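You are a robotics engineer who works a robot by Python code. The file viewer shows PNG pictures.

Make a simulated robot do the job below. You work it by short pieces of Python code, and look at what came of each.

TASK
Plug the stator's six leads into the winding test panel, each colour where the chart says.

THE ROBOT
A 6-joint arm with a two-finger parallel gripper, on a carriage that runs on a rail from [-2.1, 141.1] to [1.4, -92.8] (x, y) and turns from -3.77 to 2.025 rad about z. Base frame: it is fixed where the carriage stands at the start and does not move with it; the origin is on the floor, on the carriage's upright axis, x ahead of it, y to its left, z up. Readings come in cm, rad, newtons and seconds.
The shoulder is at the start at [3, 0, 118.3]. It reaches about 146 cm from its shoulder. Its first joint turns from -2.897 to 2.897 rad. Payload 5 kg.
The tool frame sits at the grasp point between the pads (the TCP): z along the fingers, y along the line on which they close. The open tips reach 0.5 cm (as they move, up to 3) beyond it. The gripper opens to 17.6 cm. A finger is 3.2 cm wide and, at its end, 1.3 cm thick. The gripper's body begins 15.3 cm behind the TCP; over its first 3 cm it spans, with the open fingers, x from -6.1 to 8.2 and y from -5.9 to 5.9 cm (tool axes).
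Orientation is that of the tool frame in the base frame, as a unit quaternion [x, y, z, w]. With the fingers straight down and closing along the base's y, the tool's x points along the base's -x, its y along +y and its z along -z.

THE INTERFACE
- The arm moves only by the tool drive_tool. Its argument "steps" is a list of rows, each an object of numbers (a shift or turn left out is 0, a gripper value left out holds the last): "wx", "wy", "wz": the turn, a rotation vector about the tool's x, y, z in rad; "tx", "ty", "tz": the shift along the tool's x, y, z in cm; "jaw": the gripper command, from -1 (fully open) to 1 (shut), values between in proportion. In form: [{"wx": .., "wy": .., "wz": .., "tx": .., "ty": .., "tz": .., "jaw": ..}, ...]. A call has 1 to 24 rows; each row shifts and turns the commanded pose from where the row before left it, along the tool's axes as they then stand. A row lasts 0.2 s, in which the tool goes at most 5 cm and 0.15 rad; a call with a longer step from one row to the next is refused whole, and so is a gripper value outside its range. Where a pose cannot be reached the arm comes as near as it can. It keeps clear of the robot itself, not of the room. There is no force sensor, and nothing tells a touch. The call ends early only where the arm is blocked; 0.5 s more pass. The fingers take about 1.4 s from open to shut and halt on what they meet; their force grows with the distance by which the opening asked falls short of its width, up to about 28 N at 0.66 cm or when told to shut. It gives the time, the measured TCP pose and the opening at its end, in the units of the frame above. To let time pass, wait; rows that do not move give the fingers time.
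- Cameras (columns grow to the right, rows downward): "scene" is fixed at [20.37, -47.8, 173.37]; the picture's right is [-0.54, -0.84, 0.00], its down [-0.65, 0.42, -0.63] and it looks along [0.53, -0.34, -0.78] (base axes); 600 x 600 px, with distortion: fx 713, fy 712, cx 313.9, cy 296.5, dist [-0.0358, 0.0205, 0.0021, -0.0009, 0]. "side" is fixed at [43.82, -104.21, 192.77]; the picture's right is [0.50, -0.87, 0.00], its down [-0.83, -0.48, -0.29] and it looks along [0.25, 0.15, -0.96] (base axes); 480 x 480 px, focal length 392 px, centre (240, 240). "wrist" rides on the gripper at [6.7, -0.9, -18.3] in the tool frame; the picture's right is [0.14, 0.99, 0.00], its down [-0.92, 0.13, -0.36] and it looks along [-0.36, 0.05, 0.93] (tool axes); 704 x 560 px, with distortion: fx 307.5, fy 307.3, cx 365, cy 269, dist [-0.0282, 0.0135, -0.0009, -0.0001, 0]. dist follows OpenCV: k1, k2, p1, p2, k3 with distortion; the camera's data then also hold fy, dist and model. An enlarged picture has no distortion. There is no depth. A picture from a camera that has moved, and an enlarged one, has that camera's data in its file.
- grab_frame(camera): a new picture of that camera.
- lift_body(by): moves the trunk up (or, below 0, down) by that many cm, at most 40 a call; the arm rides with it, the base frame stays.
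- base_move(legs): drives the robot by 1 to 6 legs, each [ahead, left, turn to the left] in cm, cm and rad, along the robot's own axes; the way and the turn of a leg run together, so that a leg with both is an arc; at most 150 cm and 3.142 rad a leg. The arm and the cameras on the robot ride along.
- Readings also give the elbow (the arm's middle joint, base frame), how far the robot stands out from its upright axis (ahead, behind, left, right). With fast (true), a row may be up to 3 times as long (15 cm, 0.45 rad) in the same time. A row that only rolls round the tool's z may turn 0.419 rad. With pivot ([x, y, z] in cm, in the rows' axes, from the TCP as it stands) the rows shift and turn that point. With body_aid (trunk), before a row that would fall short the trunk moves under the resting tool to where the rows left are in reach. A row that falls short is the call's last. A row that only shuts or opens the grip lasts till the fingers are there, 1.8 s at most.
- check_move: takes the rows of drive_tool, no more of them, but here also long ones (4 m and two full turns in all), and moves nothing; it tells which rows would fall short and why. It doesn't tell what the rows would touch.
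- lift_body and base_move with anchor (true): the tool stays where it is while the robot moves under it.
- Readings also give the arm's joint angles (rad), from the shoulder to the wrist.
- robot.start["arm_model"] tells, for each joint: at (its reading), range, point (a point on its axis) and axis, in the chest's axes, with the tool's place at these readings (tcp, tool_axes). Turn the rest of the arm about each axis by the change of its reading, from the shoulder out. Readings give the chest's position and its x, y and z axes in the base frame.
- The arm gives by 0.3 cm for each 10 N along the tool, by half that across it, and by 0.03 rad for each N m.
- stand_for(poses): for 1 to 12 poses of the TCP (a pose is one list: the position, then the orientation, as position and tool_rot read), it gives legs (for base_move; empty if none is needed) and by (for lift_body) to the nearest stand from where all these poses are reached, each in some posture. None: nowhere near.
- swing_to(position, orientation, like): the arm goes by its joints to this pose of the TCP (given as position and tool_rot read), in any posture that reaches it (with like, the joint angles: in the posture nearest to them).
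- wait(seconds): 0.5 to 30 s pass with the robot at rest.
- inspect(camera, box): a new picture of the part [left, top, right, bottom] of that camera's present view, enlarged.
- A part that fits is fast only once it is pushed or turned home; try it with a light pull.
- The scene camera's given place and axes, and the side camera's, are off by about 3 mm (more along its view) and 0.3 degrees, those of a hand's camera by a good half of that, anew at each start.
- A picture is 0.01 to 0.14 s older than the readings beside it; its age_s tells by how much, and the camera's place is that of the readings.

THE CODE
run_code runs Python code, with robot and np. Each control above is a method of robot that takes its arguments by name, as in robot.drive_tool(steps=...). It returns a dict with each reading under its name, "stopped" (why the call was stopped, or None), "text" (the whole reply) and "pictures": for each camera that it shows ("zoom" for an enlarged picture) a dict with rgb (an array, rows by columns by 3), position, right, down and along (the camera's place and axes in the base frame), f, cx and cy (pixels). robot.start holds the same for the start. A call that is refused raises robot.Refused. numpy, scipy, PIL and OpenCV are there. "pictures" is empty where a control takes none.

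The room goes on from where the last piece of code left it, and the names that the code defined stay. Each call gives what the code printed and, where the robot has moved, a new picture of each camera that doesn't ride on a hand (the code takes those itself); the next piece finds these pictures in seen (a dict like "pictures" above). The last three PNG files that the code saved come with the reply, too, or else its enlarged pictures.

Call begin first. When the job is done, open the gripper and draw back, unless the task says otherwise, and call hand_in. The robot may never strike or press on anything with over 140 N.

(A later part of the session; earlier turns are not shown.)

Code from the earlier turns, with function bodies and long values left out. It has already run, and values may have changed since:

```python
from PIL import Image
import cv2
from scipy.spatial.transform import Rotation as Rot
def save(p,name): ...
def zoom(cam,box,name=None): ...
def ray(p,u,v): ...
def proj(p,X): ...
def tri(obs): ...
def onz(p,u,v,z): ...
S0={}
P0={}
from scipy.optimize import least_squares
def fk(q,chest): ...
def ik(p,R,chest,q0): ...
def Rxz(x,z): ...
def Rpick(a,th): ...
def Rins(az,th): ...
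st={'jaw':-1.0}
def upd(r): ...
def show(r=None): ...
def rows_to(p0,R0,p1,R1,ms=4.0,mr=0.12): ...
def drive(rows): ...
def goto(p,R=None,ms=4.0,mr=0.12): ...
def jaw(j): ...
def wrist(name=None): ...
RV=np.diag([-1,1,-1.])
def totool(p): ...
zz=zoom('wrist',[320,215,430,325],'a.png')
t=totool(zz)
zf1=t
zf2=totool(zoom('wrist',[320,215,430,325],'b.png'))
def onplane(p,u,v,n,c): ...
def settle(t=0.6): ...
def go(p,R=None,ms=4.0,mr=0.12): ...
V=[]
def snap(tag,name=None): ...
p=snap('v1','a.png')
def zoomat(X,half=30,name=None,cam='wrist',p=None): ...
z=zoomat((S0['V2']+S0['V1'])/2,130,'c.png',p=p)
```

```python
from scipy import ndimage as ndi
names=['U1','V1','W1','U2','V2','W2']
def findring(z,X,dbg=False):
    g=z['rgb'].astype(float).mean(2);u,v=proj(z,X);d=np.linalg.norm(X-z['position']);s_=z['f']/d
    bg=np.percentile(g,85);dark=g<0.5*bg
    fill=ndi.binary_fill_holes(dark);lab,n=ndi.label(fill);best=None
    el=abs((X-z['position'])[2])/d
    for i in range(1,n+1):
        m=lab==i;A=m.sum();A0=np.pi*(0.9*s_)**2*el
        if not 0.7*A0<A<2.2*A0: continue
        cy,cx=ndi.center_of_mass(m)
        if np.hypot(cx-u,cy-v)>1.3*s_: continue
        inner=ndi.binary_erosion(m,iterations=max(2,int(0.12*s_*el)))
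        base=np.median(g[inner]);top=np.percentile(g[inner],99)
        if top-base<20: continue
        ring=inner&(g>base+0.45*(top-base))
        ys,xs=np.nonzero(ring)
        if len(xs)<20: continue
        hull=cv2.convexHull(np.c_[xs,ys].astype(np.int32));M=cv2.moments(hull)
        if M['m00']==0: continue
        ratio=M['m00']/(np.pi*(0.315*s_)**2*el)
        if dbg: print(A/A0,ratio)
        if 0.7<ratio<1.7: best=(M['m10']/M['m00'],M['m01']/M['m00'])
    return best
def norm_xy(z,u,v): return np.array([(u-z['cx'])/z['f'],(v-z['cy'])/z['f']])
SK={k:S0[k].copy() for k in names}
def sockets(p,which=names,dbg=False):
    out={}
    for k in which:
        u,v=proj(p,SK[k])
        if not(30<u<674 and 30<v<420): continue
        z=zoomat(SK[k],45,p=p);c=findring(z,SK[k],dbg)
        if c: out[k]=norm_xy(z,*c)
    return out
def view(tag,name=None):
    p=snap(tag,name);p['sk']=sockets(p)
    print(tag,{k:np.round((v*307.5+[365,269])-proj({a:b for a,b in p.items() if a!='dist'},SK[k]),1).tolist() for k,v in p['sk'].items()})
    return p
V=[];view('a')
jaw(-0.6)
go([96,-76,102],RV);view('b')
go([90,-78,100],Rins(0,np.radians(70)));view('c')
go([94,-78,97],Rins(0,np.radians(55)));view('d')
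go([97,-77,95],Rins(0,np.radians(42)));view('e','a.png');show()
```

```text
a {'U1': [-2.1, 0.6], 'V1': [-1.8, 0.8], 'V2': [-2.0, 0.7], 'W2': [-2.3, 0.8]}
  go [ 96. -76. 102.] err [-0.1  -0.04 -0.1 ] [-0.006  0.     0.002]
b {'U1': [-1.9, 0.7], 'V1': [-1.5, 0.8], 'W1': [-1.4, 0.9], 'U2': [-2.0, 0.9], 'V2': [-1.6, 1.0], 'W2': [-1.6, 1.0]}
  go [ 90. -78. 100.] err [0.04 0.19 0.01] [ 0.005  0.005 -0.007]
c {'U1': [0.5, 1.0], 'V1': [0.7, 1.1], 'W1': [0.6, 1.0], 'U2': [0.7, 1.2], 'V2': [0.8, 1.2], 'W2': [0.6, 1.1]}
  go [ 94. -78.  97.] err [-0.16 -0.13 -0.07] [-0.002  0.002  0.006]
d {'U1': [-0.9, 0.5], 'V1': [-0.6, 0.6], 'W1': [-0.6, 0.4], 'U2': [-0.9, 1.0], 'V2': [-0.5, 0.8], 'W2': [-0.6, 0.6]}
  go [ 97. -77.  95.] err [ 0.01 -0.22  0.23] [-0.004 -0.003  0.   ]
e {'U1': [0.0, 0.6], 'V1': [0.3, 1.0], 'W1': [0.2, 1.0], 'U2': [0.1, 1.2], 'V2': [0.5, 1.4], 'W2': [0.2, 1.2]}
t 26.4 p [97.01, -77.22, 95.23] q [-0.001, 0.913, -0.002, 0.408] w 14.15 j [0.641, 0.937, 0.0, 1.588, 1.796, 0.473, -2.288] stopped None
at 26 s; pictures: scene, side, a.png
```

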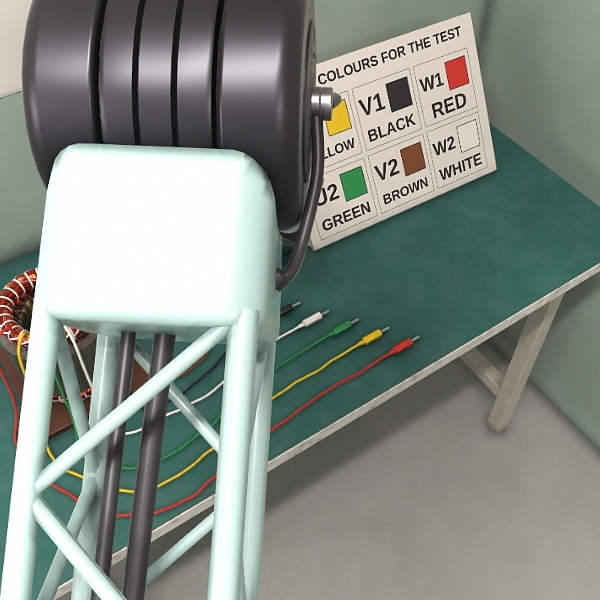

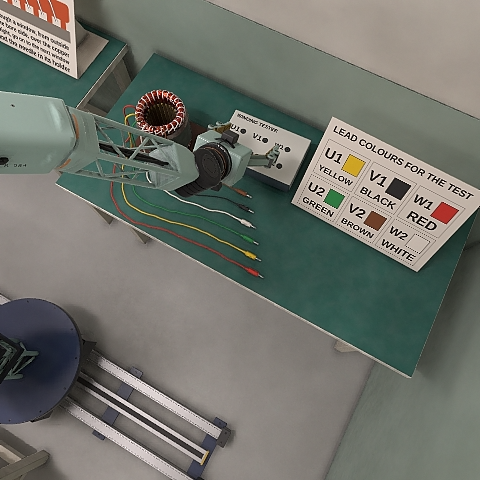

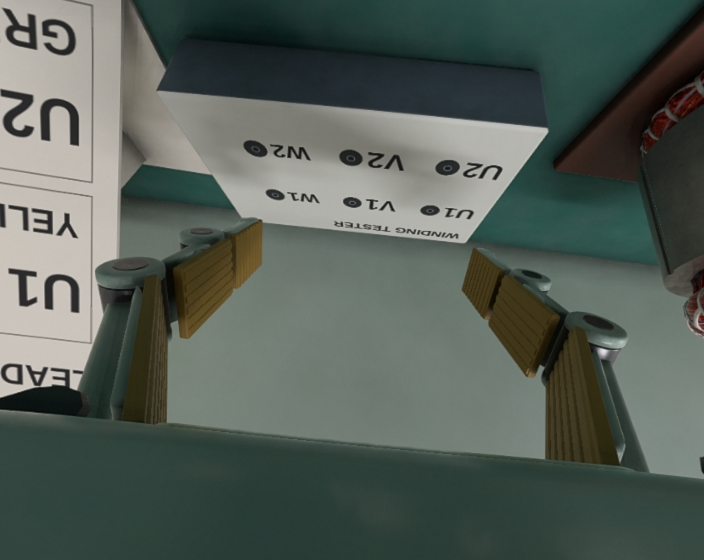

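```python
go([95,-78,95],Rins(np.radians(20),np.radians(45)));view('f')
go([88,-78,96],Rins(np.radians(10),np.radians(45)));view('g')
go([88,-78,106],Rins(np.radians(0),np.radians(80)));view('h')
RY=lambda a:Rot.from_euler('z',a,degrees=True).as_matrix()
go([97,-77,114],RY(-30)@RV);view('i')
go([98,-78,114],RY(45)@RV);view('j')
go([99,-78,114],RY(90)@RV);view('k','a.png');show()
```

```text
go [ 95. -78.  95.] err [-0.06  0.3  -0.07] [ 0.006 -0.001 -0.007]
f {'U1': [-0.7, -1.2], 'V1': [-0.5, -0.9], 'W1': [-0.8, -1.1], 'U2': [-0.6, -1.0], 'V2': [-0.5, -0.9], 'W2': [-0.9, -1.3]}
  go [ 88. -78.  96.] err [0.13 0.   0.04] [-0.004 -0.002  0.004]
g {'U1': [-1.6, -0.2], 'V1': [-1.3, 0.2], 'W1': [-1.3, 0.1], 'U2': [-1.8, 0.1], 'V2': [-1.5, 0.3], 'W2': [-1.5, 0.2]}
  go [ 88. -78. 106.] err [0.09 0.02 0.08] [0.004 0.    0.   ]
h {'U1': [-1.2, 0.7], 'V1': [-0.9, 0.9], 'W1': [-0.9, 1.0], 'U2': [-1.4, 1.0], 'V2': [-1.1, 1.0], 'W2': [-1.1, 1.1]}
  go [ 97. -77. 114.] err [-0.18 -0.12 -0.16] [-0.004  0.001 -0.   ]
i {'U1': [-1.0, 1.3], 'V1': [-0.8, 1.2], 'W1': [-0.8, 1.1], 'U2': [-1.0, 1.4], 'V2': [-0.9, 1.2], 'W2': [-0.8, 1.2]}
  go [ 98. -78. 114.] err [0.06 0.11 0.03] [ 0.003 -0.003  0.003]
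j {'U1': [-1.4, -0.2], 'V1': [-1.5, -0.0], 'W1': [-1.8, -0.0], 'U2': [-1.6, -0.3], 'V2': [-1.6, -0.2], 'W2': [-2.0, -0.2]}
  go [ 99. -78. 114.] err [-0.6   0.08 -0.02] [ 0.001  0.004 -0.225]
k {'U1': [-1.1, -1.0], 'V1': [-1.1, -0.9], 'W1': [-1.2, -1.3], 'U2': [-1.0, -0.9], 'V2': [-0.9, -1.0], 'W2': [-1.0, -1.3]}
t 40.3 p [98.4, -77.92, 113.98] q [-0.623, 0.782, 0.002, -0.001] w 14.15 j [0.501, 1.244, 0.0, 0.164, -0.002, 1.738, -1.847] stopped None
at 40 s; pictures: scene, side, a.png
```

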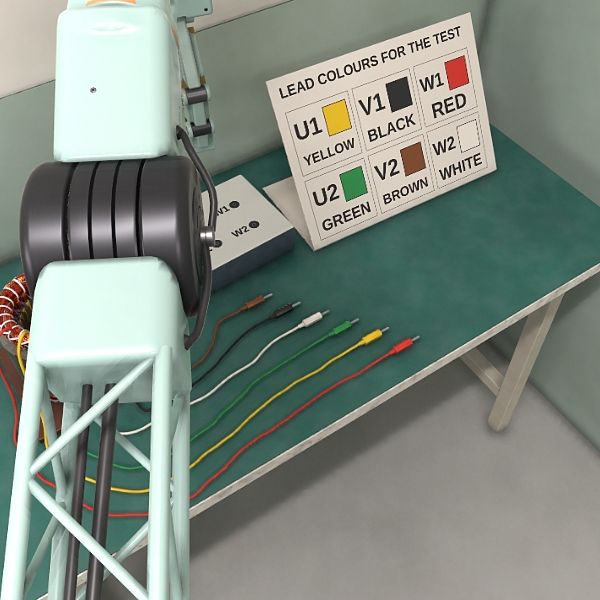

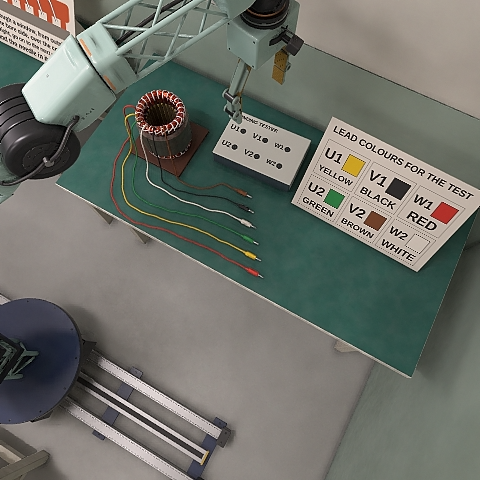

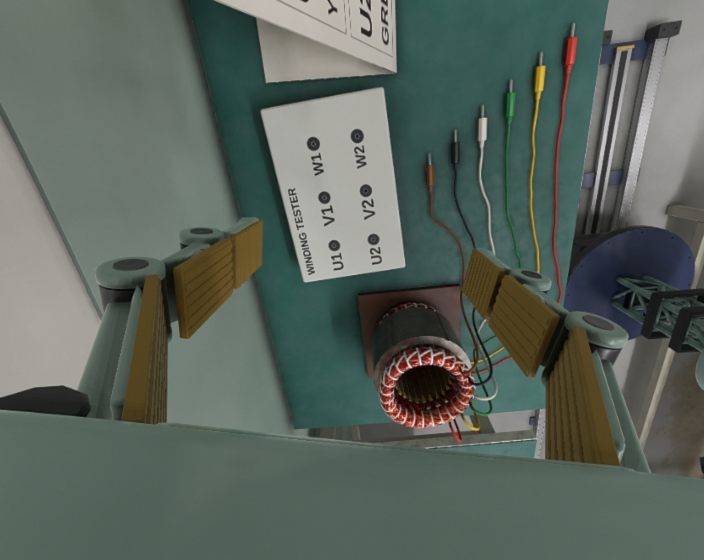

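```python
go([88,-82,106],RY(90)@RV);view('l')
def camR(p): 
    M=np.c_[p['right'],p['down'],p['along']];U,_,Vt=np.linalg.svd(M);return U@Vt
cs=np.array([p['tR'].T@(p['position']-p['tp']) for p in V]);print(cs,cs.mean(0),cs.std(0))
Rs=Rot.from_matrix([p['tR'].T@camR(p) for p in V]);Rc0=Rs.mean();print((Rs*Rc0.inv()).as_rotvec().std(0),Rc0.as_matrix())
Rc0=Rc0.as_matrix();c0=cs.mean(0)
def BA(V,sp=0.07,sr=0.0015):
    n=len(V)
    def unpack(x): return x[:18].reshape(6,3),x[18:21],x[21:24],x[24:].reshape(n,6)
    def f(x):
        S,dt,dr,E=unpack(x);res=[dt/0.2,dr/0.003]
        for p,e in zip(V,E):
            Rt=camR(p)@Rc0.T
            pt=0.5*(p['tp']+p['position']-Rt@c0)+e[:3];Rt=Rot.from_rotvec(e[3:]).as_matrix()@Rt
            C=pt+Rt@(c0+dt);Rc=Rt@Rot.from_rotvec(dr).as_matrix()@Rc0
            for k,xy in p['sk'].items():
                d=Rc.T@(S[names.index(k)]-C);res.append((d[:2]/d[2]-xy)*307.5/0.08)
            res+= [e[:3]/sp,e[3:]/sr]
        return np.concatenate(res)
    x0=np.r_[np.array([SK[k] for k in names]).ravel(),np.zeros(6+6*n)]
    r=least_squares(f,x0);cov=np.linalg.inv(r.jac.T@r.jac);return unpack(r.x),r,np.sqrt(np.diag(cov))
(S,dt,dr,E),rr,sg=BA(V)
print(S,dt,dr,'\n',E*[1,1,1,100,100,100],rr.cost,len(rr.fun)-len(rr.x),sg[:3],sg[18:24])
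print(np.linalg.norm(S[0]-S[1]),np.linalg.norm(S[1]-S[2]),np.linalg.norm(S[0]-S[3]),np.linalg.norm(S[2]-S[5]))
```

```text
go [ 88. -82. 106.] err [-0.02  0.08  0.07] [-0.006 -0.003  0.   ]
l {'V1': [-1.3, -1.4], 'W1': [-1.4, -1.9], 'U2': [-1.1, -1.3], 'V2': [-1.1, -1.4], 'W2': [-1.2, -1.9]}
[[  6.747  -1.003 -18.289]
 [  6.662  -0.987 -18.364]
 [  6.843  -0.901 -18.546]
 [  6.584  -0.849 -18.496]
 [  6.693  -0.619 -18.384]
 [  6.7    -0.877 -18.394]
 [  6.706  -1.067 -18.4  ]
 [  6.745  -0.919 -18.443]
 [  6.715  -1.029 -18.423]
 [  6.681  -0.977 -18.4  ]
 [  6.632  -1.034 -18.401]
 [  6.714  -0.982 -18.4  ]] [  6.702  -0.937 -18.412] [0.061 0.115 0.061]
[0.002 0.001 0.002] [[ 0.138 -0.923 -0.358]
 [ 0.99   0.129  0.049]
 [ 0.001 -0.362  0.932]]
[[103.899 -71.157  86.13 ]
 [104.444 -78.617  86.122]
 [104.984 -86.079  86.13 ]
 [ 97.731 -71.602  86.127]
 [ 98.272 -79.062  86.124]
 [ 98.813 -86.524  86.12 ]] [-0.022 -0.126  0.169] [-0.002 -0.     0.001] 
 [[ 0.022  0.051 -0.045  0.019  0.007 -0.016]
 [ 0.002  0.039  0.063  0.027 -0.025 -0.015]
 [-0.034 -0.136 -0.019 -0.123  0.009  0.011]
 [ 0.022 -0.033  0.047 -0.098 -0.023  0.153]
 [ 0.026  0.035 -0.067  0.071  0.04  -0.013]
 [ 0.055 -0.039  0.033  0.063 -0.108  0.006]
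 [-0.028 -0.005  0.029 -0.006  0.061 -0.044]
 [-0.052  0.028  0.033  0.063  0.018 -0.09 ]
 [ 0.017  0.03   0.007  0.009 -0.015  0.088]
 [-0.048  0.011 -0.031  0.015  0.069 -0.221]
 [ 0.024 -0.002 -0.046 -0.003 -0.019  0.075]
 [-0.005  0.022 -0.003 -0.001 -0.01   0.034]] 13.86838027631613 120 [0.043 0.049 0.075] [0.072 0.061 0.089 0.001 0.002 0.002]
7.4807975793672234 7.480990134602624 6.183327127456657 6.186795947656261
at 43 s; pictures: scene, side, 147_zoom.png, 148_zoom.png, 149_zoom.png
```

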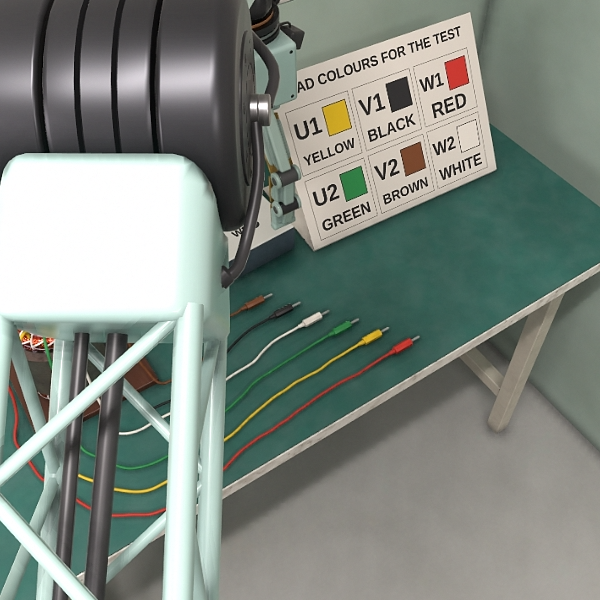

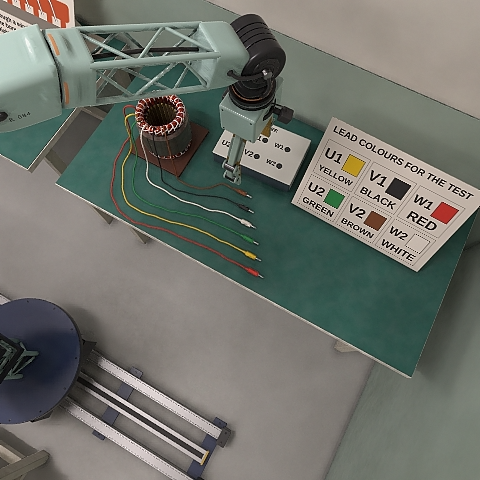

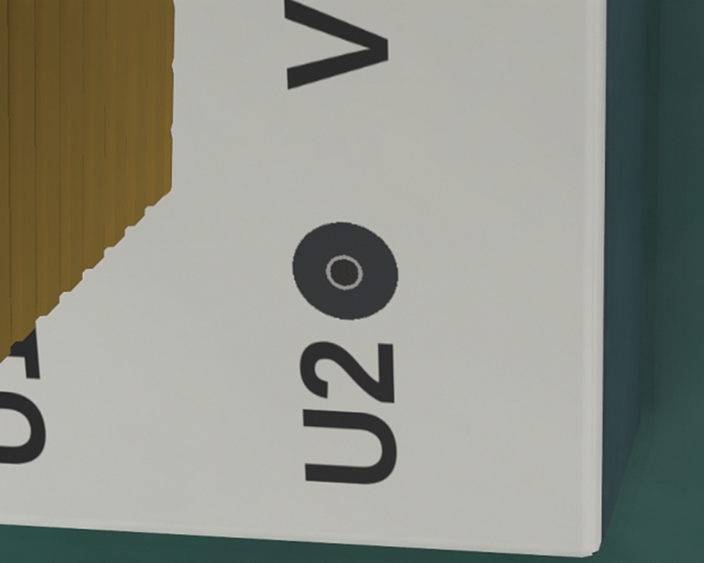

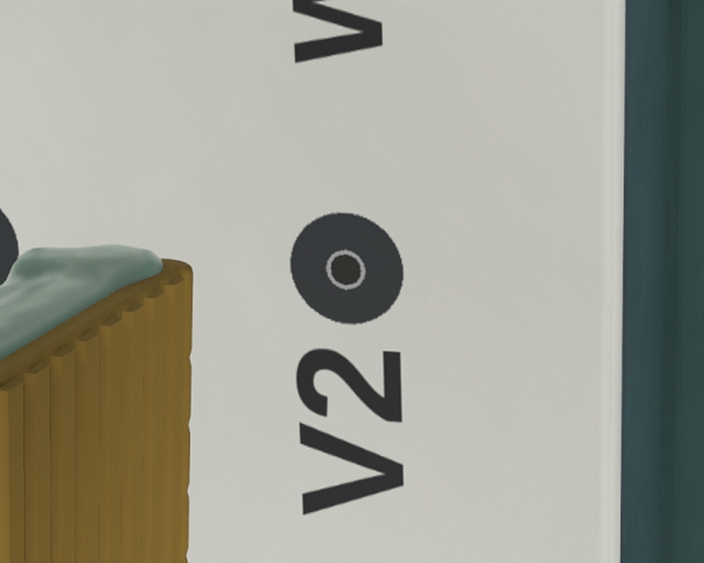

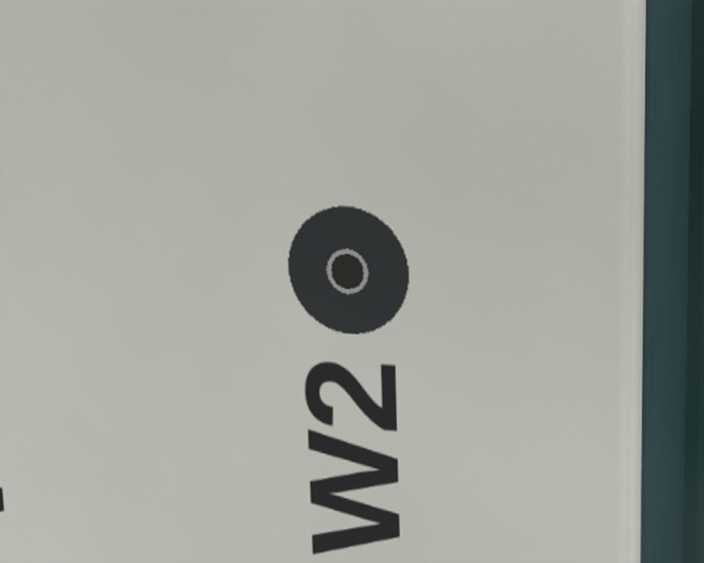

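```python
def grid(x):
    c=x[:3];a=x[3];ex=np.array([np.cos(a),np.sin(a),0]);ey=np.array([-np.sin(a),np.cos(a),0])
    return np.array([c+i*3.1*ex+j*7.5*ey for i in(1,-1) for j in(1,0,-1)])
def BA2(V,sp=0.06,sr=0.0013):
    n=len(V)
    def unpack(x): return grid(x[:4]),x[4:7],x[7:10],x[10:].reshape(n,6)
    def f(x):
        S,dt,dr,E=unpack(x);res=[dt/0.2,dr/0.003]
        Rcc=Rot.from_rotvec(dr).as_matrix()@Rc0;cc=c0+dt
        mids=[]
        for zf,(a,b) in((zf1,((371,86),(276,70))),(zf2,((448,93),(196,57))),(zf2,((412,303),(174,270)))):
            ys=[]
            for u,v in(a,b):
                d=Rcc@np.r_[norm_xy(zf,u,v),1];ys.append((cc+d*(2.95-cc[2])/d[2])[1])
            mids.append(np.mean(ys)/0.04)
        res.append(mids)
        for p,e in zip(V,E):
            Rt=camR(p)@Rc0.T
            pt=0.5*(p['tp']+p['position']-Rt@c0)+e[:3];Rt=Rot.from_rotvec(e[3:]).as_matrix()@Rt
            C=pt+Rt@cc;Rc=Rt@Rcc
            for k,xy in p['sk'].items():
                d=Rc.T@(S[names.index(k)]-C);res.append((d[:2]/d[2]-xy)*307.5/0.05)
            res+= [e[:3]/sp,e[3:]/sr]
        return np.concatenate(res)
    x0=np.r_[101.3,-78.8,86.1,0.07,np.zeros(6+6*n)]
    r=least_squares(f,x0);cov=np.linalg.inv(r.jac.T@r.jac);return unpack(r.x),r,np.sqrt(np.diag(cov))
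(S,dt,dr,E),rr,sg=BA2(V)
print(S,dt,dr*100,rr.cost,len(rr.fun)-len(rr.x),sg[:10],rr.x[3])
SK={k:S[i] for i,k in enumerate(names)}
CC=c0+dt;RCC=Rot.from_rotvec(dr).as_matrix()@Rc0
def toolpose(p):
    Rt=camR(p)@Rc0.T;return 0.5*(st['p']+p['position']-Rt@c0),Rt
def setcam(p,pt,Rt):
    q=dict(p);q['position']=pt+Rt@CC;Rc=Rt@RCC;q['right'],q['down'],q['along']=Rc.T;return q
def fix(p): return setcam(p,*toolpose(p))
def intool(p): return setcam(p,np.zeros(3),np.eye(3))
for zf,pts in((zf1,[(371,86,1.6),(336,302,-1.6),(276,70,1.6)]),(zf2,[(448,93,1.6),(412,303,-1.6),(196,57,1.6),(174,270,-1.6)])):
    for u,v,x in pts: print(u,v,onplane(intool(zf),u,v,[1,0,0],x))
A0=np.array([0.045,-1,0]);A0/=np.linalg.norm(A0)
go([76,-88,98],Rpick(A0,0))
pa=fix(wrist('a.png'))
PV=[]
def plugviews(cols):
    p=wrist();out={}
    for k in cols:
        X=(P0[k][0]+P0[k][1])/2;out[k]=fix(zoomat(X,58,p=p))
    PV.append(out);return out
cols=['brown','black','white','green','yellow','red']
o=plugviews(cols);save(o['red'],'b.png');save(o['white'],'c.png')
```

```text
[[103.91  -71.136  86.093]
 [104.451 -78.617  86.093]
 [104.992 -86.097  86.093]
 [ 97.726 -71.584  86.093]
 [ 98.267 -79.064  86.093]
 [ 98.808 -86.545  86.093]] [-0.015 -0.138  0.103] [-0.245  0.048  0.133] 26.410098588844626 137 [0.031 0.027 0.053 0.001 0.036 0.031 0.054 0.001 0.001 0.001] 0.07221667218415347
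371 86 [1.6   0.624 2.368]
336 302 [-1.6    0.615  2.423]
276 70 [ 1.6   -0.672  2.549]
448 93 [1.6   1.695 2.555]
412 303 [-1.6    1.736  2.758]
196 57 [ 1.6   -1.771  2.676]
174 270 [-1.6   -1.74   2.864]
  go [ 76. -88.  98.] err [ 0.09 -0.15 -0.1 ] [0.    0.    0.003]
at 44 s; pictures: scene, side, a.png, b.png, c.png
```

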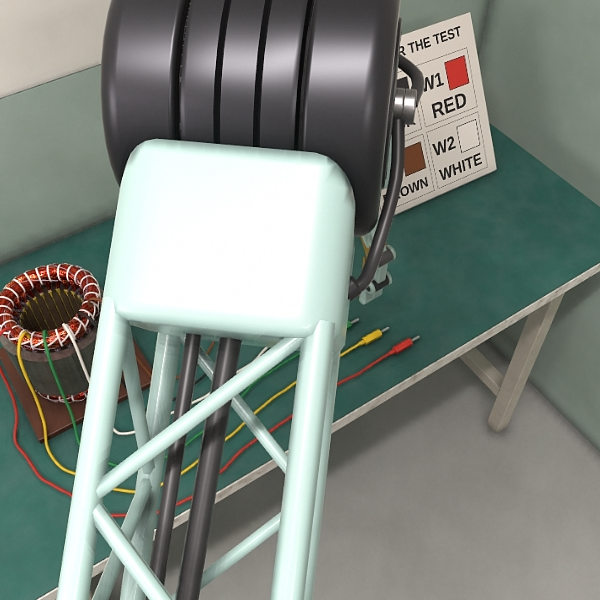

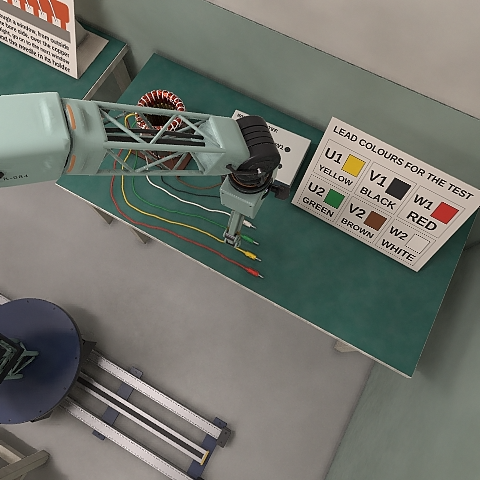

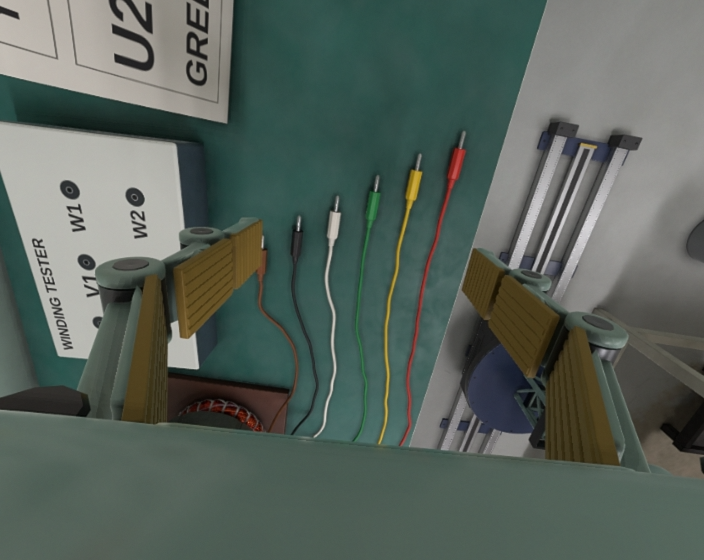

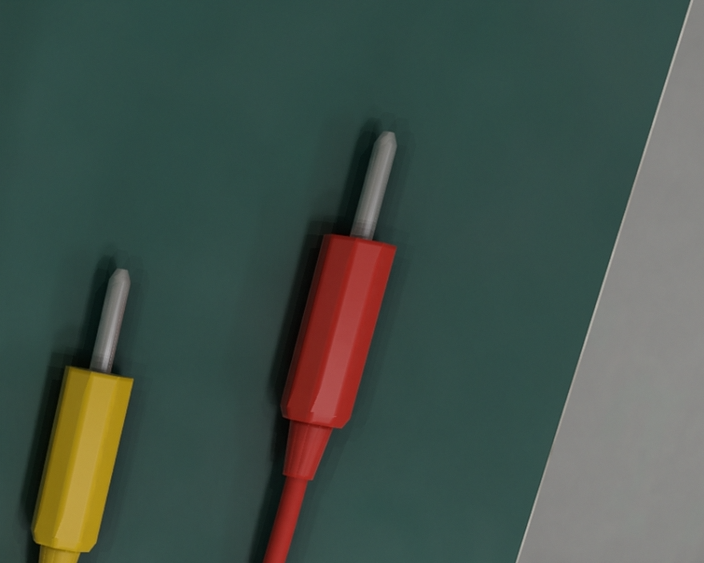

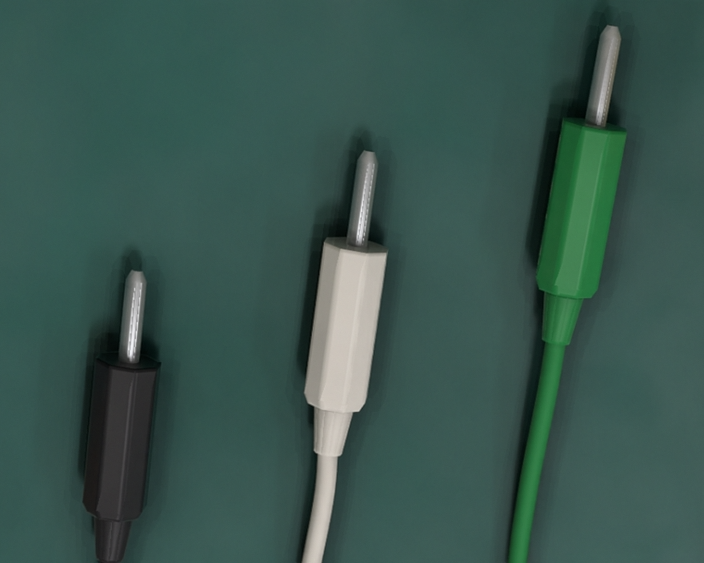

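```python
go([76,-88,95],Rins(0,np.radians(85)));o=plugviews(cols);save(o['yellow'],'a.png')
go([72,-90,90],Rins(0,np.radians(55)));o=plugviews(cols);save(o['yellow'],'b.png');show()
go([74,-88,96],RV)
go([74,-88,96],Rpick(A0,0))
go([74,-86,91],Rpick(A0,np.radians(40)));o=plugviews(cols);save(o['yellow'],'c.png');show()
```

```text
go [ 76. -88.  95.] err [ 0.11  0.03 -0.16] [ 0.002  0.001 -0.002]
  go [ 72. -90.  90.] err [-0.04 -0.04  0.08] [-0.005  0.002 -0.004]
t 50.6 p [71.96, -90.04, 90.08] q [0.001, 0.954, -0.003, 0.3] w 14.15 j [0.913, 0.89, 0.0, 1.721, 1.335, 0.482, -2.119] stopped None
  go [ 74. -88.  96.] err [0.02 0.04 0.05] [ 0.004 -0.008  0.002]
  go [ 74. -88.  96.] err [0.01 0.09 0.03] [ 0.001  0.004 -0.001]
  go [ 74. -86.  91.] err [-0.21 -0.03  0.  ] [-0.002  0.003  0.002]
t 59.3 p [73.79, -86.03, 91.0] q [0.68, -0.648, 0.247, 0.238] w 14.15 j [0.51, 0.892, 0.0, 1.754, -1.45, 0.585, -0.827] stopped None
at 59 s; pictures: scene, side, a.png, b.png, c.png
```

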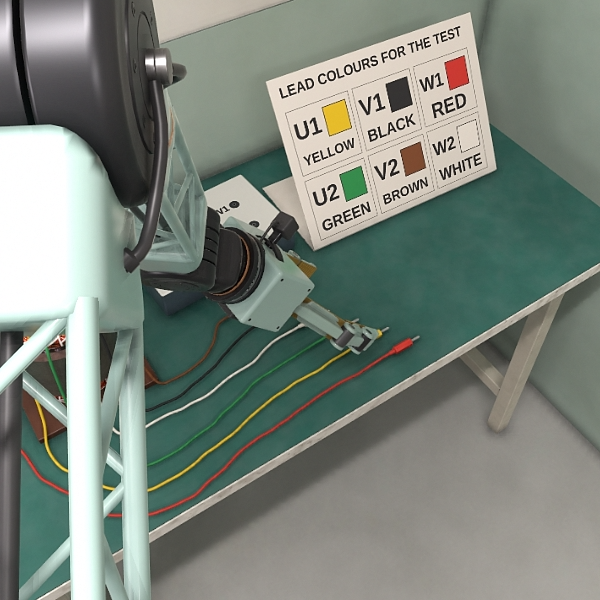

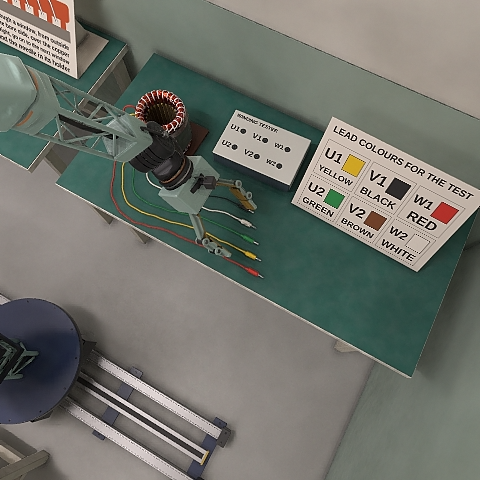

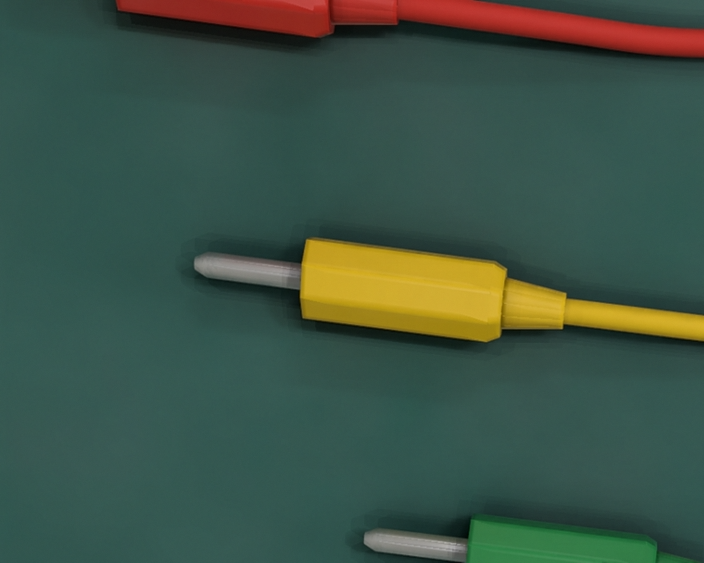

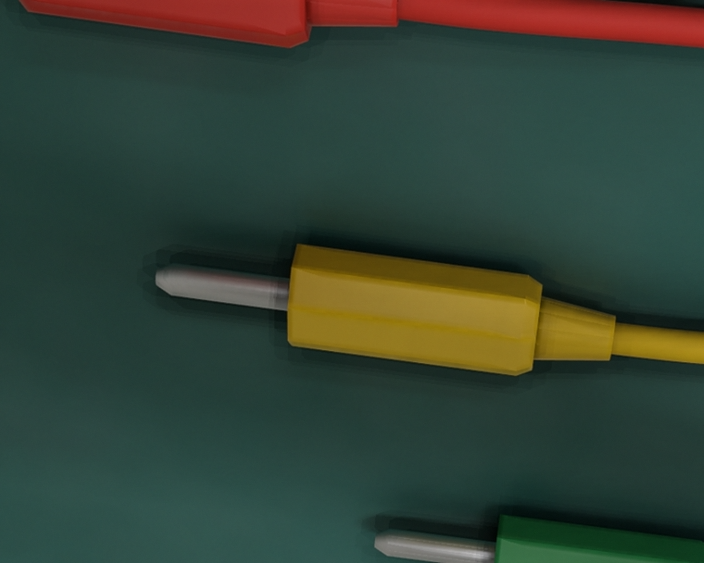

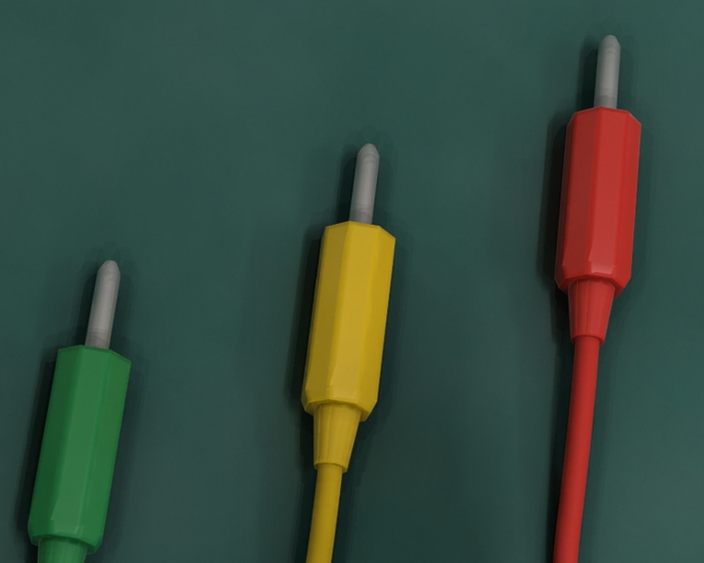

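```python
DIM=dict(W=1.25,Lb=3.25,cl=0.2,cs=0.85,rp=0.2,Lp=1.8,lc=0.25,rt=0.1,Ls=1.0,r1=0.42,r2=0.3)
def ringv(a,r,n,ph=0):
    t=ph+np.arange(n)*2*np.pi/n;return np.c_[np.full(n,a),r*np.cos(t),r*np.sin(t)]
def parts(D):
    R8=D['W']/2/np.cos(np.pi/8);ph=np.pi/8
    return [np.r_[ringv(0,R8,8,ph),ringv(-D['Lb']+D['cl'],R8,8,ph),ringv(-D['Lb'],R8*D['cs'],8,ph)],
            np.r_[ringv(0,D['rp'],24),ringv(D['Lp']-D['lc'],D['rp'],24),ringv(D['Lp'],D['rt'],24)],
            np.r_[ringv(-D['Lb'],D['r1'],24),ringv(-D['Lb']-D['Ls'],D['r2'],24)],
            np.r_[ringv(-D['Lb']-D['Ls'],0.2,12),ringv(-D['Lb']-D['Ls']-1,0.2,12)]]
def projN(z,X):
    d=X-z['position'];w=d@z['along'];return np.c_[z['f']*(d@z['right'])/w+z['cx'],z['f']*(d@z['down'])/w+z['cy']]
def samples(z,o,R,D,step=3,use=(0,1,2),mask=None):
    P=[projN(z,o+v@R.T) for v in parts(D)];H=[cv2.convexHull(p.astype(np.float32),returnPoints=False)[:,0] for p in P];out=[]
    for k in use:
        h=H[k];c=P[k][h].mean(0)
        for i,j in zip(h,np.roll(h,-1)):
            a,b=P[k][i],P[k][j];L=np.linalg.norm(b-a)
            if L<0.5: continue
            n=np.array([b[1]-a[1],a[0]-b[0]])/L
            if n@(a-c)<0:n=-n
            m=max(1,int(L/step))
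            for t in (np.arange(m)+.5)/m:
                q=a+t*(b-a)
                if not(12<q[0]<z['rgb'].shape[1]-12 and 12<q[1]<z['rgb'].shape[0]-12): continue
                if any(cv2.pointPolygonTest(P[l][H[l]].astype(np.float32),(float(q[0]),float(q[1])),True)>-3 for l in range(4) if l!=k): continue
                if mask is not None and not mask(k,parts_cache(D)[k][i]*(1-t)+parts_cache(D)[k][j]*t,q): continue
                out.append((k,i,j,t,n[0],n[1],q[0],q[1]))
    return np.array(out)
_pc={}
def parts_cache(D):
    key=tuple(D.values())
    if key not in _pc:_pc.clear();_pc[key]=parts(D)
    return _pc[key]
def edges(z,sm,rng):
    if 'fl' not in z: z['fl']=ndi.gaussian_filter(z['rgb'].astype(float),(0.8,0.8,0))
    ts=np.arange(-rng,rng+.01,0.25);q=sm[:,6:8,None]+sm[:,4:6,None]*ts
    I=np.stack([ndi.map_coordinates(z['fl'][...,c],[q[:,1],q[:,0]],order=1,mode='nearest') for c in range(3)],-1)
    g=np.linalg.norm(ndi.gaussian_filter1d(I,2,axis=1,order=1),axis=2)*4
    i=(g*np.exp(-0.5*(ts/(rng*0.9))**2)).argmax(1);off=np.zeros(len(i))
    for n_,ii in enumerate(i):
        a,b=max(0,ii-6),min(len(ts),ii+7);w=np.clip(g[n_,a:b]-0.5*g[n_,ii],0,None)+1e-9;off[n_]=(w*ts[a:b]).sum()/w.sum()
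    return sm[:,6:8]+sm[:,4:6]*off[:,None],g[np.arange(len(i)),i]
def resid(z,o,R,D,sm,tg):
    pv=parts(D);X=np.zeros((len(sm),3))
    for k in range(3):
        m=sm[:,0]==k;t=sm[m,3:4];X[m]=pv[k][sm[m,1].astype(int)]*(1-t)+pv[k][sm[m,2].astype(int)]*t
    return ((projN(z,o+X@R.T)-tg)*sm[:,4:6]).sum(1)
def fit(model,x0,prior=None,rngs=(10,6,3,2),use=(0,1,2),mask=None,gmin=3):
    x=np.array(x0,float)
    for rng in rngs:
        dat=[]
        for z,o,R,D in model(x):
            sm=samples(z,o,R,D,use=use,mask=mask);tg,g=edges(z,sm,rng);ok=g>gmin;dat.append((sm[ok],tg[ok]))
        def f(x):
            r=[resid(z,o,R,D,*d) for (z,o,R,D),d in zip(model(x),dat)]
            r=np.concatenate(r);sc_=max(0.5,rng/4);r=np.sign(r)*sc_*np.sqrt(np.log1p((r/sc_)**2))
            return np.r_[r,prior(x)] if prior else r
        r=least_squares(f,x,x_scale=0.05,diff_step=None);x=r.x
    n=sum(len(d[0]) for d in dat)
    return x,np.sqrt(np.mean(r.fun[:n]**2)),n,np.sqrt(np.diag(np.linalg.pinv(r.jac.T@r.jac)))
def draw(z,o,R,D,name=None):
    im=z['rgb'].copy()
    for v in parts(D)[:3]:
        h=cv2.convexHull(projN(z,o+v@R.T).astype(np.float32));cv2.polylines(im,[np.round(h*16).astype(np.int32)],True,(255,0,255),1,cv2.LINE_AA,4)
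    if name: Image.fromarray(im).save(name)
    return im
def Rflat(az,pitch=0): return Rot.from_euler('ZY',[az,pitch]).as_matrix()
tipY,e=tri([(PV[1]['yellow'],194,264),(PV[2]['yellow'],155,279),(PV[3]['yellow'],369,146)]);print(tipY,e)
rearY,e=tri([(PV[1]['yellow'],565,311),(PV[2]['yellow'],613,337),(PV[3]['yellow'],331,462)]);print(rearY,e,np.linalg.norm(tipY-rearY))
a=(tipY-rearY)/np.linalg.norm(tipY-rearY);az=np.arctan2(a[1],a[0]);o0=tipY-1.8*a
keys=list(DIM)
def model(x):
    D=dict(zip(keys,x[5:5+len(keys)]));E=x[5+len(keys):].reshape(-1,3)
    return [(PV[i]['yellow'],x[:3]+E[i],Rflat(x[3],x[4]),D) for i in range(4)]
x0=np.r_[o0,az,0,list(DIM.values()),np.zeros(12)]
x,rms,n,sg=fit(model,x0,prior=lambda x:np.r_[x[5+len(keys):]/0.05*2,(x[5:5+len(keys)]-x0[5:5+len(keys)])/0.1],rngs=(12,10,6,3,2))
print(x[:5],dict(zip(keys,np.round(x[5:16],3))),x[16:].reshape(-1,3),rms,n)
M=model(x);draw(*M[0],'a.png');draw(*M[2],'b.png');draw(*M[3],'c.png');
```

```text
[ 71.557 -95.617  80.759] [0.016, 0.052, 0.058]
[ 71.447 -89.649  80.775] [0.023, 0.007, 0.02] 5.9690039552661665
[ 71.513 -93.801  80.757  -1.556  -0.001] {'W': np.float64(1.197), 'Lb': np.float64(3.186), 'cl': np.float64(0.2), 'cs': np.float64(0.847), 'rp': np.float64(0.197), 'Lp': np.float64(1.791), 'lc': np.float64(0.202), 'rt': np.float64(0.09), 'Ls': np.float64(0.996), 'r1': np.float64(0.399), 'r2': np.float64(0.277)} [[ 0.001  0.038  0.005]
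 [-0.013 -0.027 -0.016]
 [ 0.006 -0.045  0.022]
 [ 0.007  0.034 -0.011]] 0.16359312620828165 1081
at 59 s; pictures: a.png, b.png, c.png
```

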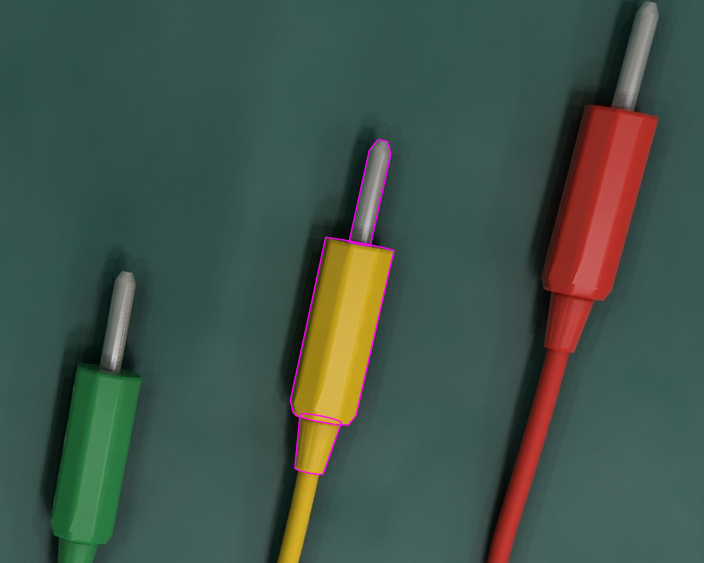

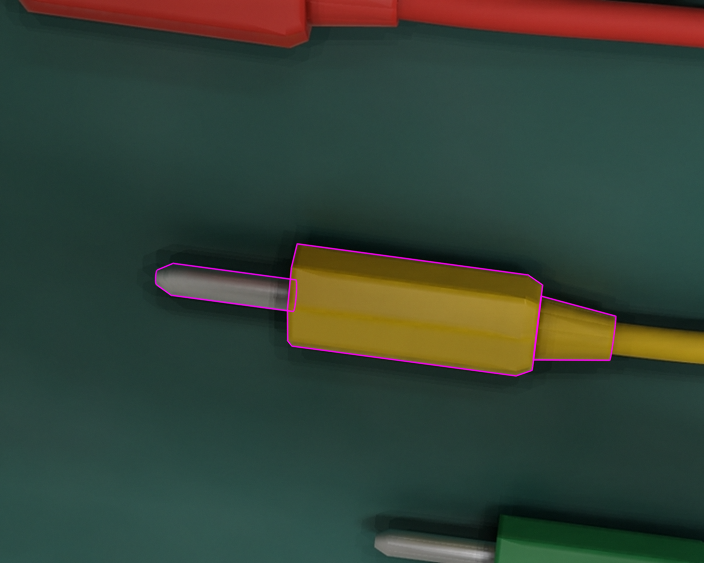

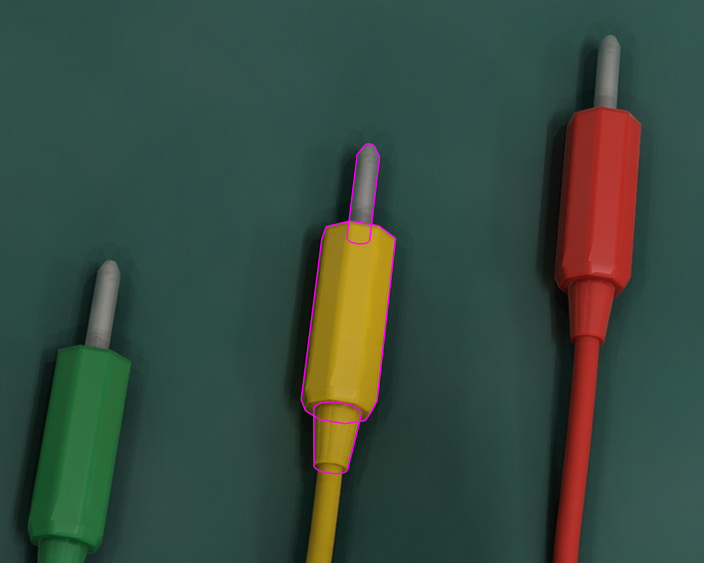

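```python
DIM=dict(W=1.202,Lb=3.2,cl=0.2,cs=0.847,rp=0.198,Lp=1.799,lc=0.2,rt=0.09,Ls=1.0,r1=0.4,r2=0.278)
PL={}
for k in cols:
    tip=P0[k][0]+(tipY-P0['yellow'][0]);tip[2]=80.7;o0=tip-1.8*A0
    vs=[1,2,3] if k in('yellow','red','green','white') else [0,1,2,3]
    if k=='brown': vs=[1,2]
    if k=='black': vs=[0,1,2]
    def model(x):
        E=x[4:].reshape(-1,3);return [(PV[i][k],x[:3]+E[j],Rflat(x[3]),DIM) for j,i in enumerate(vs)]
    x,rms,n,sg=fit(model,np.r_[o0,-1.54,np.zeros(3*len(vs))],prior=lambda x:x[4:]/0.05*2,rngs=(14,12,8,5,3,2))
    PL[k]=x[:4];print(k,x[:4],rms,n,np.abs(x[4:]).max())
jaw(0.865);settle();show()
zs=zoomat(st['p'],40,'a.png',cam='scene');zd=zoomat(st['p'],35,'b.png',cam='side');zw=zoom('wrist',[320,215,430,325],'c.png')
```

```text
brown [ 87.756 -81.578  80.561  -1.556] 0.45445651509871676 336 0.03398214622227205
black [ 83.688 -84.636  80.641  -1.554] 0.3750145782624397 623 0.05979081982253853
white [ 79.655 -87.722  80.636  -1.557] 0.23493715726052877 764 0.057238180187468825
green [ 75.592 -90.781  80.651  -1.556] 0.1592517185960129 799 0.047054399947902746
yellow [ 71.534 -93.839  80.66   -1.556] 0.15943016229270687 836 0.04591300787384551
red [ 67.488 -96.896  80.663  -1.556] 0.15545056344784955 895 0.049908897786146995
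t 61.5 p [73.79, -86.03, 91.0] q [0.68, -0.648, 0.247, 0.238] w 1.16 j [0.51, 0.892, 0.0, 1.754, -1.45, 0.585, -0.827] stopped None
at 62 s; pictures: scene, side, a.png, b.png, c.png
```

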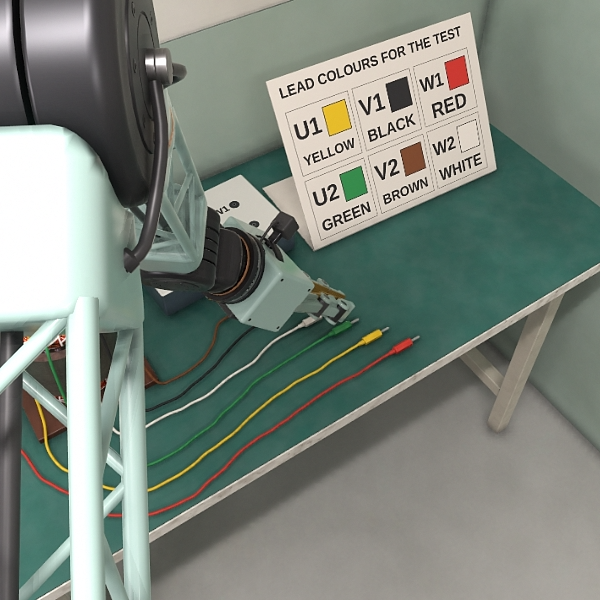

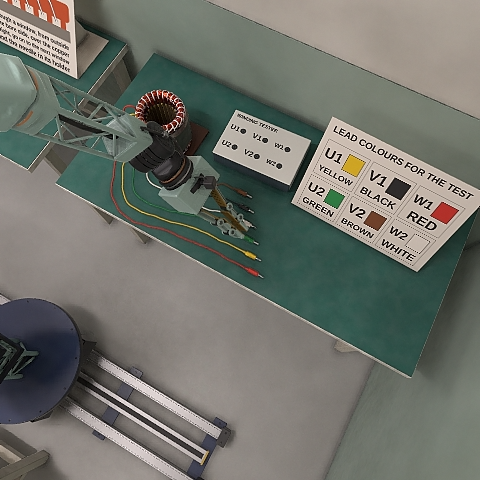

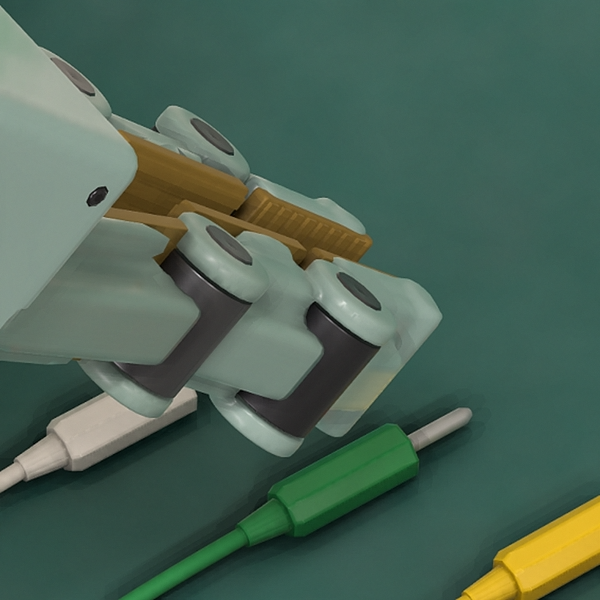

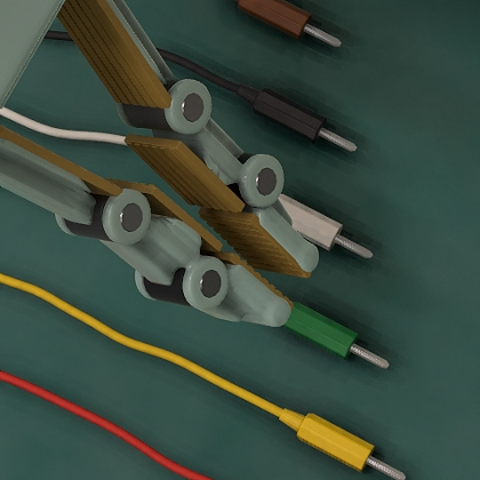

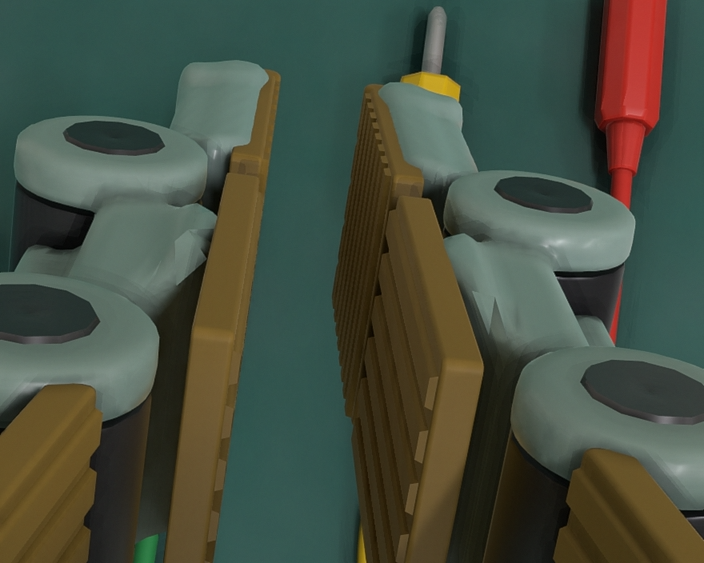

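```python
def tipof(k): x=PL[k];return x[:3]+1.8*np.array([np.cos(x[3]),np.sin(x[3]),0])
pt,Rt=toolpose(zw)
ds=np.array([471,413])-proj(zs,tipof('green'));dd=np.array([388.5,365.5])-proj(zd,tipof('green'));print(ds,dd,np.array([372,254.5])-proj(zd,tipof('white')))
X,e=tri([(zs,373-ds[0],242-ds[1]),(zd,309-dd[0],275-dd[1]),(fix(zw),281,73)]);print(Rt.T@(X-pt),e)
X,e=tri([(zs,373-ds[0],242-ds[1]),(fix(zw),281,73)]);print(Rt.T@(X-pt),e)
X,e=tri([(zd,309-dd[0],275-dd[1]),(fix(zw),281,73)]);print(Rt.T@(X-pt),e)
for u,v,x in[(281,73,1.6),(366,86,1.6),(332,302,-1.6)]:print(onplane(intool(zw),u,v,[1,0,0],x))
```

```text
[-16.987  -1.87 ] [-3.7    8.627] [-4.116  7.368]
[ 1.592 -0.668  2.574] [0.016, 0.075, 0.076]
[ 1.604 -0.602  2.433] [0.007, 0.007]
[ 1.6   -0.663  2.577] [0.075, 0.075]
[ 1.6   -0.602  2.419]
[1.6   0.554 2.33 ]
[-1.6    0.557  2.403]
at 62 s; pictures: none, as the robot has not moved
```

```python
def rel(dp,dw=(0,0,0),ms=2.0,mr=0.1,t=0.6):
    R0=st['R'];R1=Rot.from_rotvec(dw).as_matrix()@R0
    r=drive(rows_to(np.zeros(3),R0,np.array(dp,float),R1,ms,mr))
    if not r['stopped']: settle(t)
    return st['r']
CT=np.array([-1.6,0,2.5]);ZT=80.06
def pickpose(x,th,back=2.62,clear=0.1):
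    a=np.array([np.cos(x[3]),np.sin(x[3]),0]);R=Rpick(a,th);C=x[:3]-back*a;C[2]=x[2]-0.6+clear
    return C-R@CT,R
def seeplug(x0,name=None,rngs=(14,10,6,3,2),zprior=None):
    p=wrist();a=np.array([np.cos(x0[3]),np.sin(x0[3]),0]);z=zoomat(x0[:3]-1.0*a,58,p=p);pt,Rt=toolpose(z);z=fix(z)
    model=lambda x:[(z,x[:3],Rflat(x[3]),DIM)]
    x,rms,n,sg=fit(model,x0,prior=lambda x:[(x[2]-80.66)/0.15*0.5],rngs=rngs)
    draw(*model(x)[0],name);print('  plug',x,'rms %.2f n %d'%(rms,n),sg*rms)
    return x,pt,Rt,z
TH=np.radians(45)
jaw(0.7)
pp,Rp=pickpose(PL['yellow'],TH)
go(pp+[0,0,3],Rp);show()
x,pt,Rt,z=seeplug(PL['yellow'],'a.png');pp,Rp=pickpose(x,TH);print(pp-pt,Rot.from_matrix(Rp@Rt.T).as_rotvec())
rel(pp-pt+[0,0,0.8],Rot.from_matrix(Rp@Rt.T).as_rotvec())
x,pt,Rt,z=seeplug(x,'b.png');pp,Rp=pickpose(x,TH);print(pp-pt,Rot.from_matrix(Rp@Rt.T).as_rotvec());show()
zoomat(x[:3],40,'c.png',cam='scene');
```

```text
go [ 71.485 -90.583  86.059] err [ 0.165  0.083 -0.059] [ 0.001 -0.002 -0.001]
t 63.7 p [71.65, -90.5, 86.0] q [0.658, -0.649, 0.273, 0.268] w 2.62 j [0.546, 0.979, 0.0, 1.749, -1.672, 0.646, -0.599] stopped None
  plug [ 71.517 -93.752  80.702  -1.556] rms 0.13 n 292 [0.    0.001 0.003 0.   ]
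[-0.101  0.048 -2.962] [0.    0.001 0.001]
  plug [ 71.435 -93.706  80.603  -1.557] rms 0.16 n 310 [0.    0.002 0.003 0.   ]
[-0.04   0.014 -0.863] [-0.001  0.001  0.001]
t 65.2 p [71.55, -90.47, 83.84] q [0.658, -0.649, 0.273, 0.268] w 2.62 j [0.546, 1.007, 0.0, 1.744, -1.702, 0.649, -0.56] stopped None
at 65 s; pictures: scene, side, a.png, b.png, c.png
```

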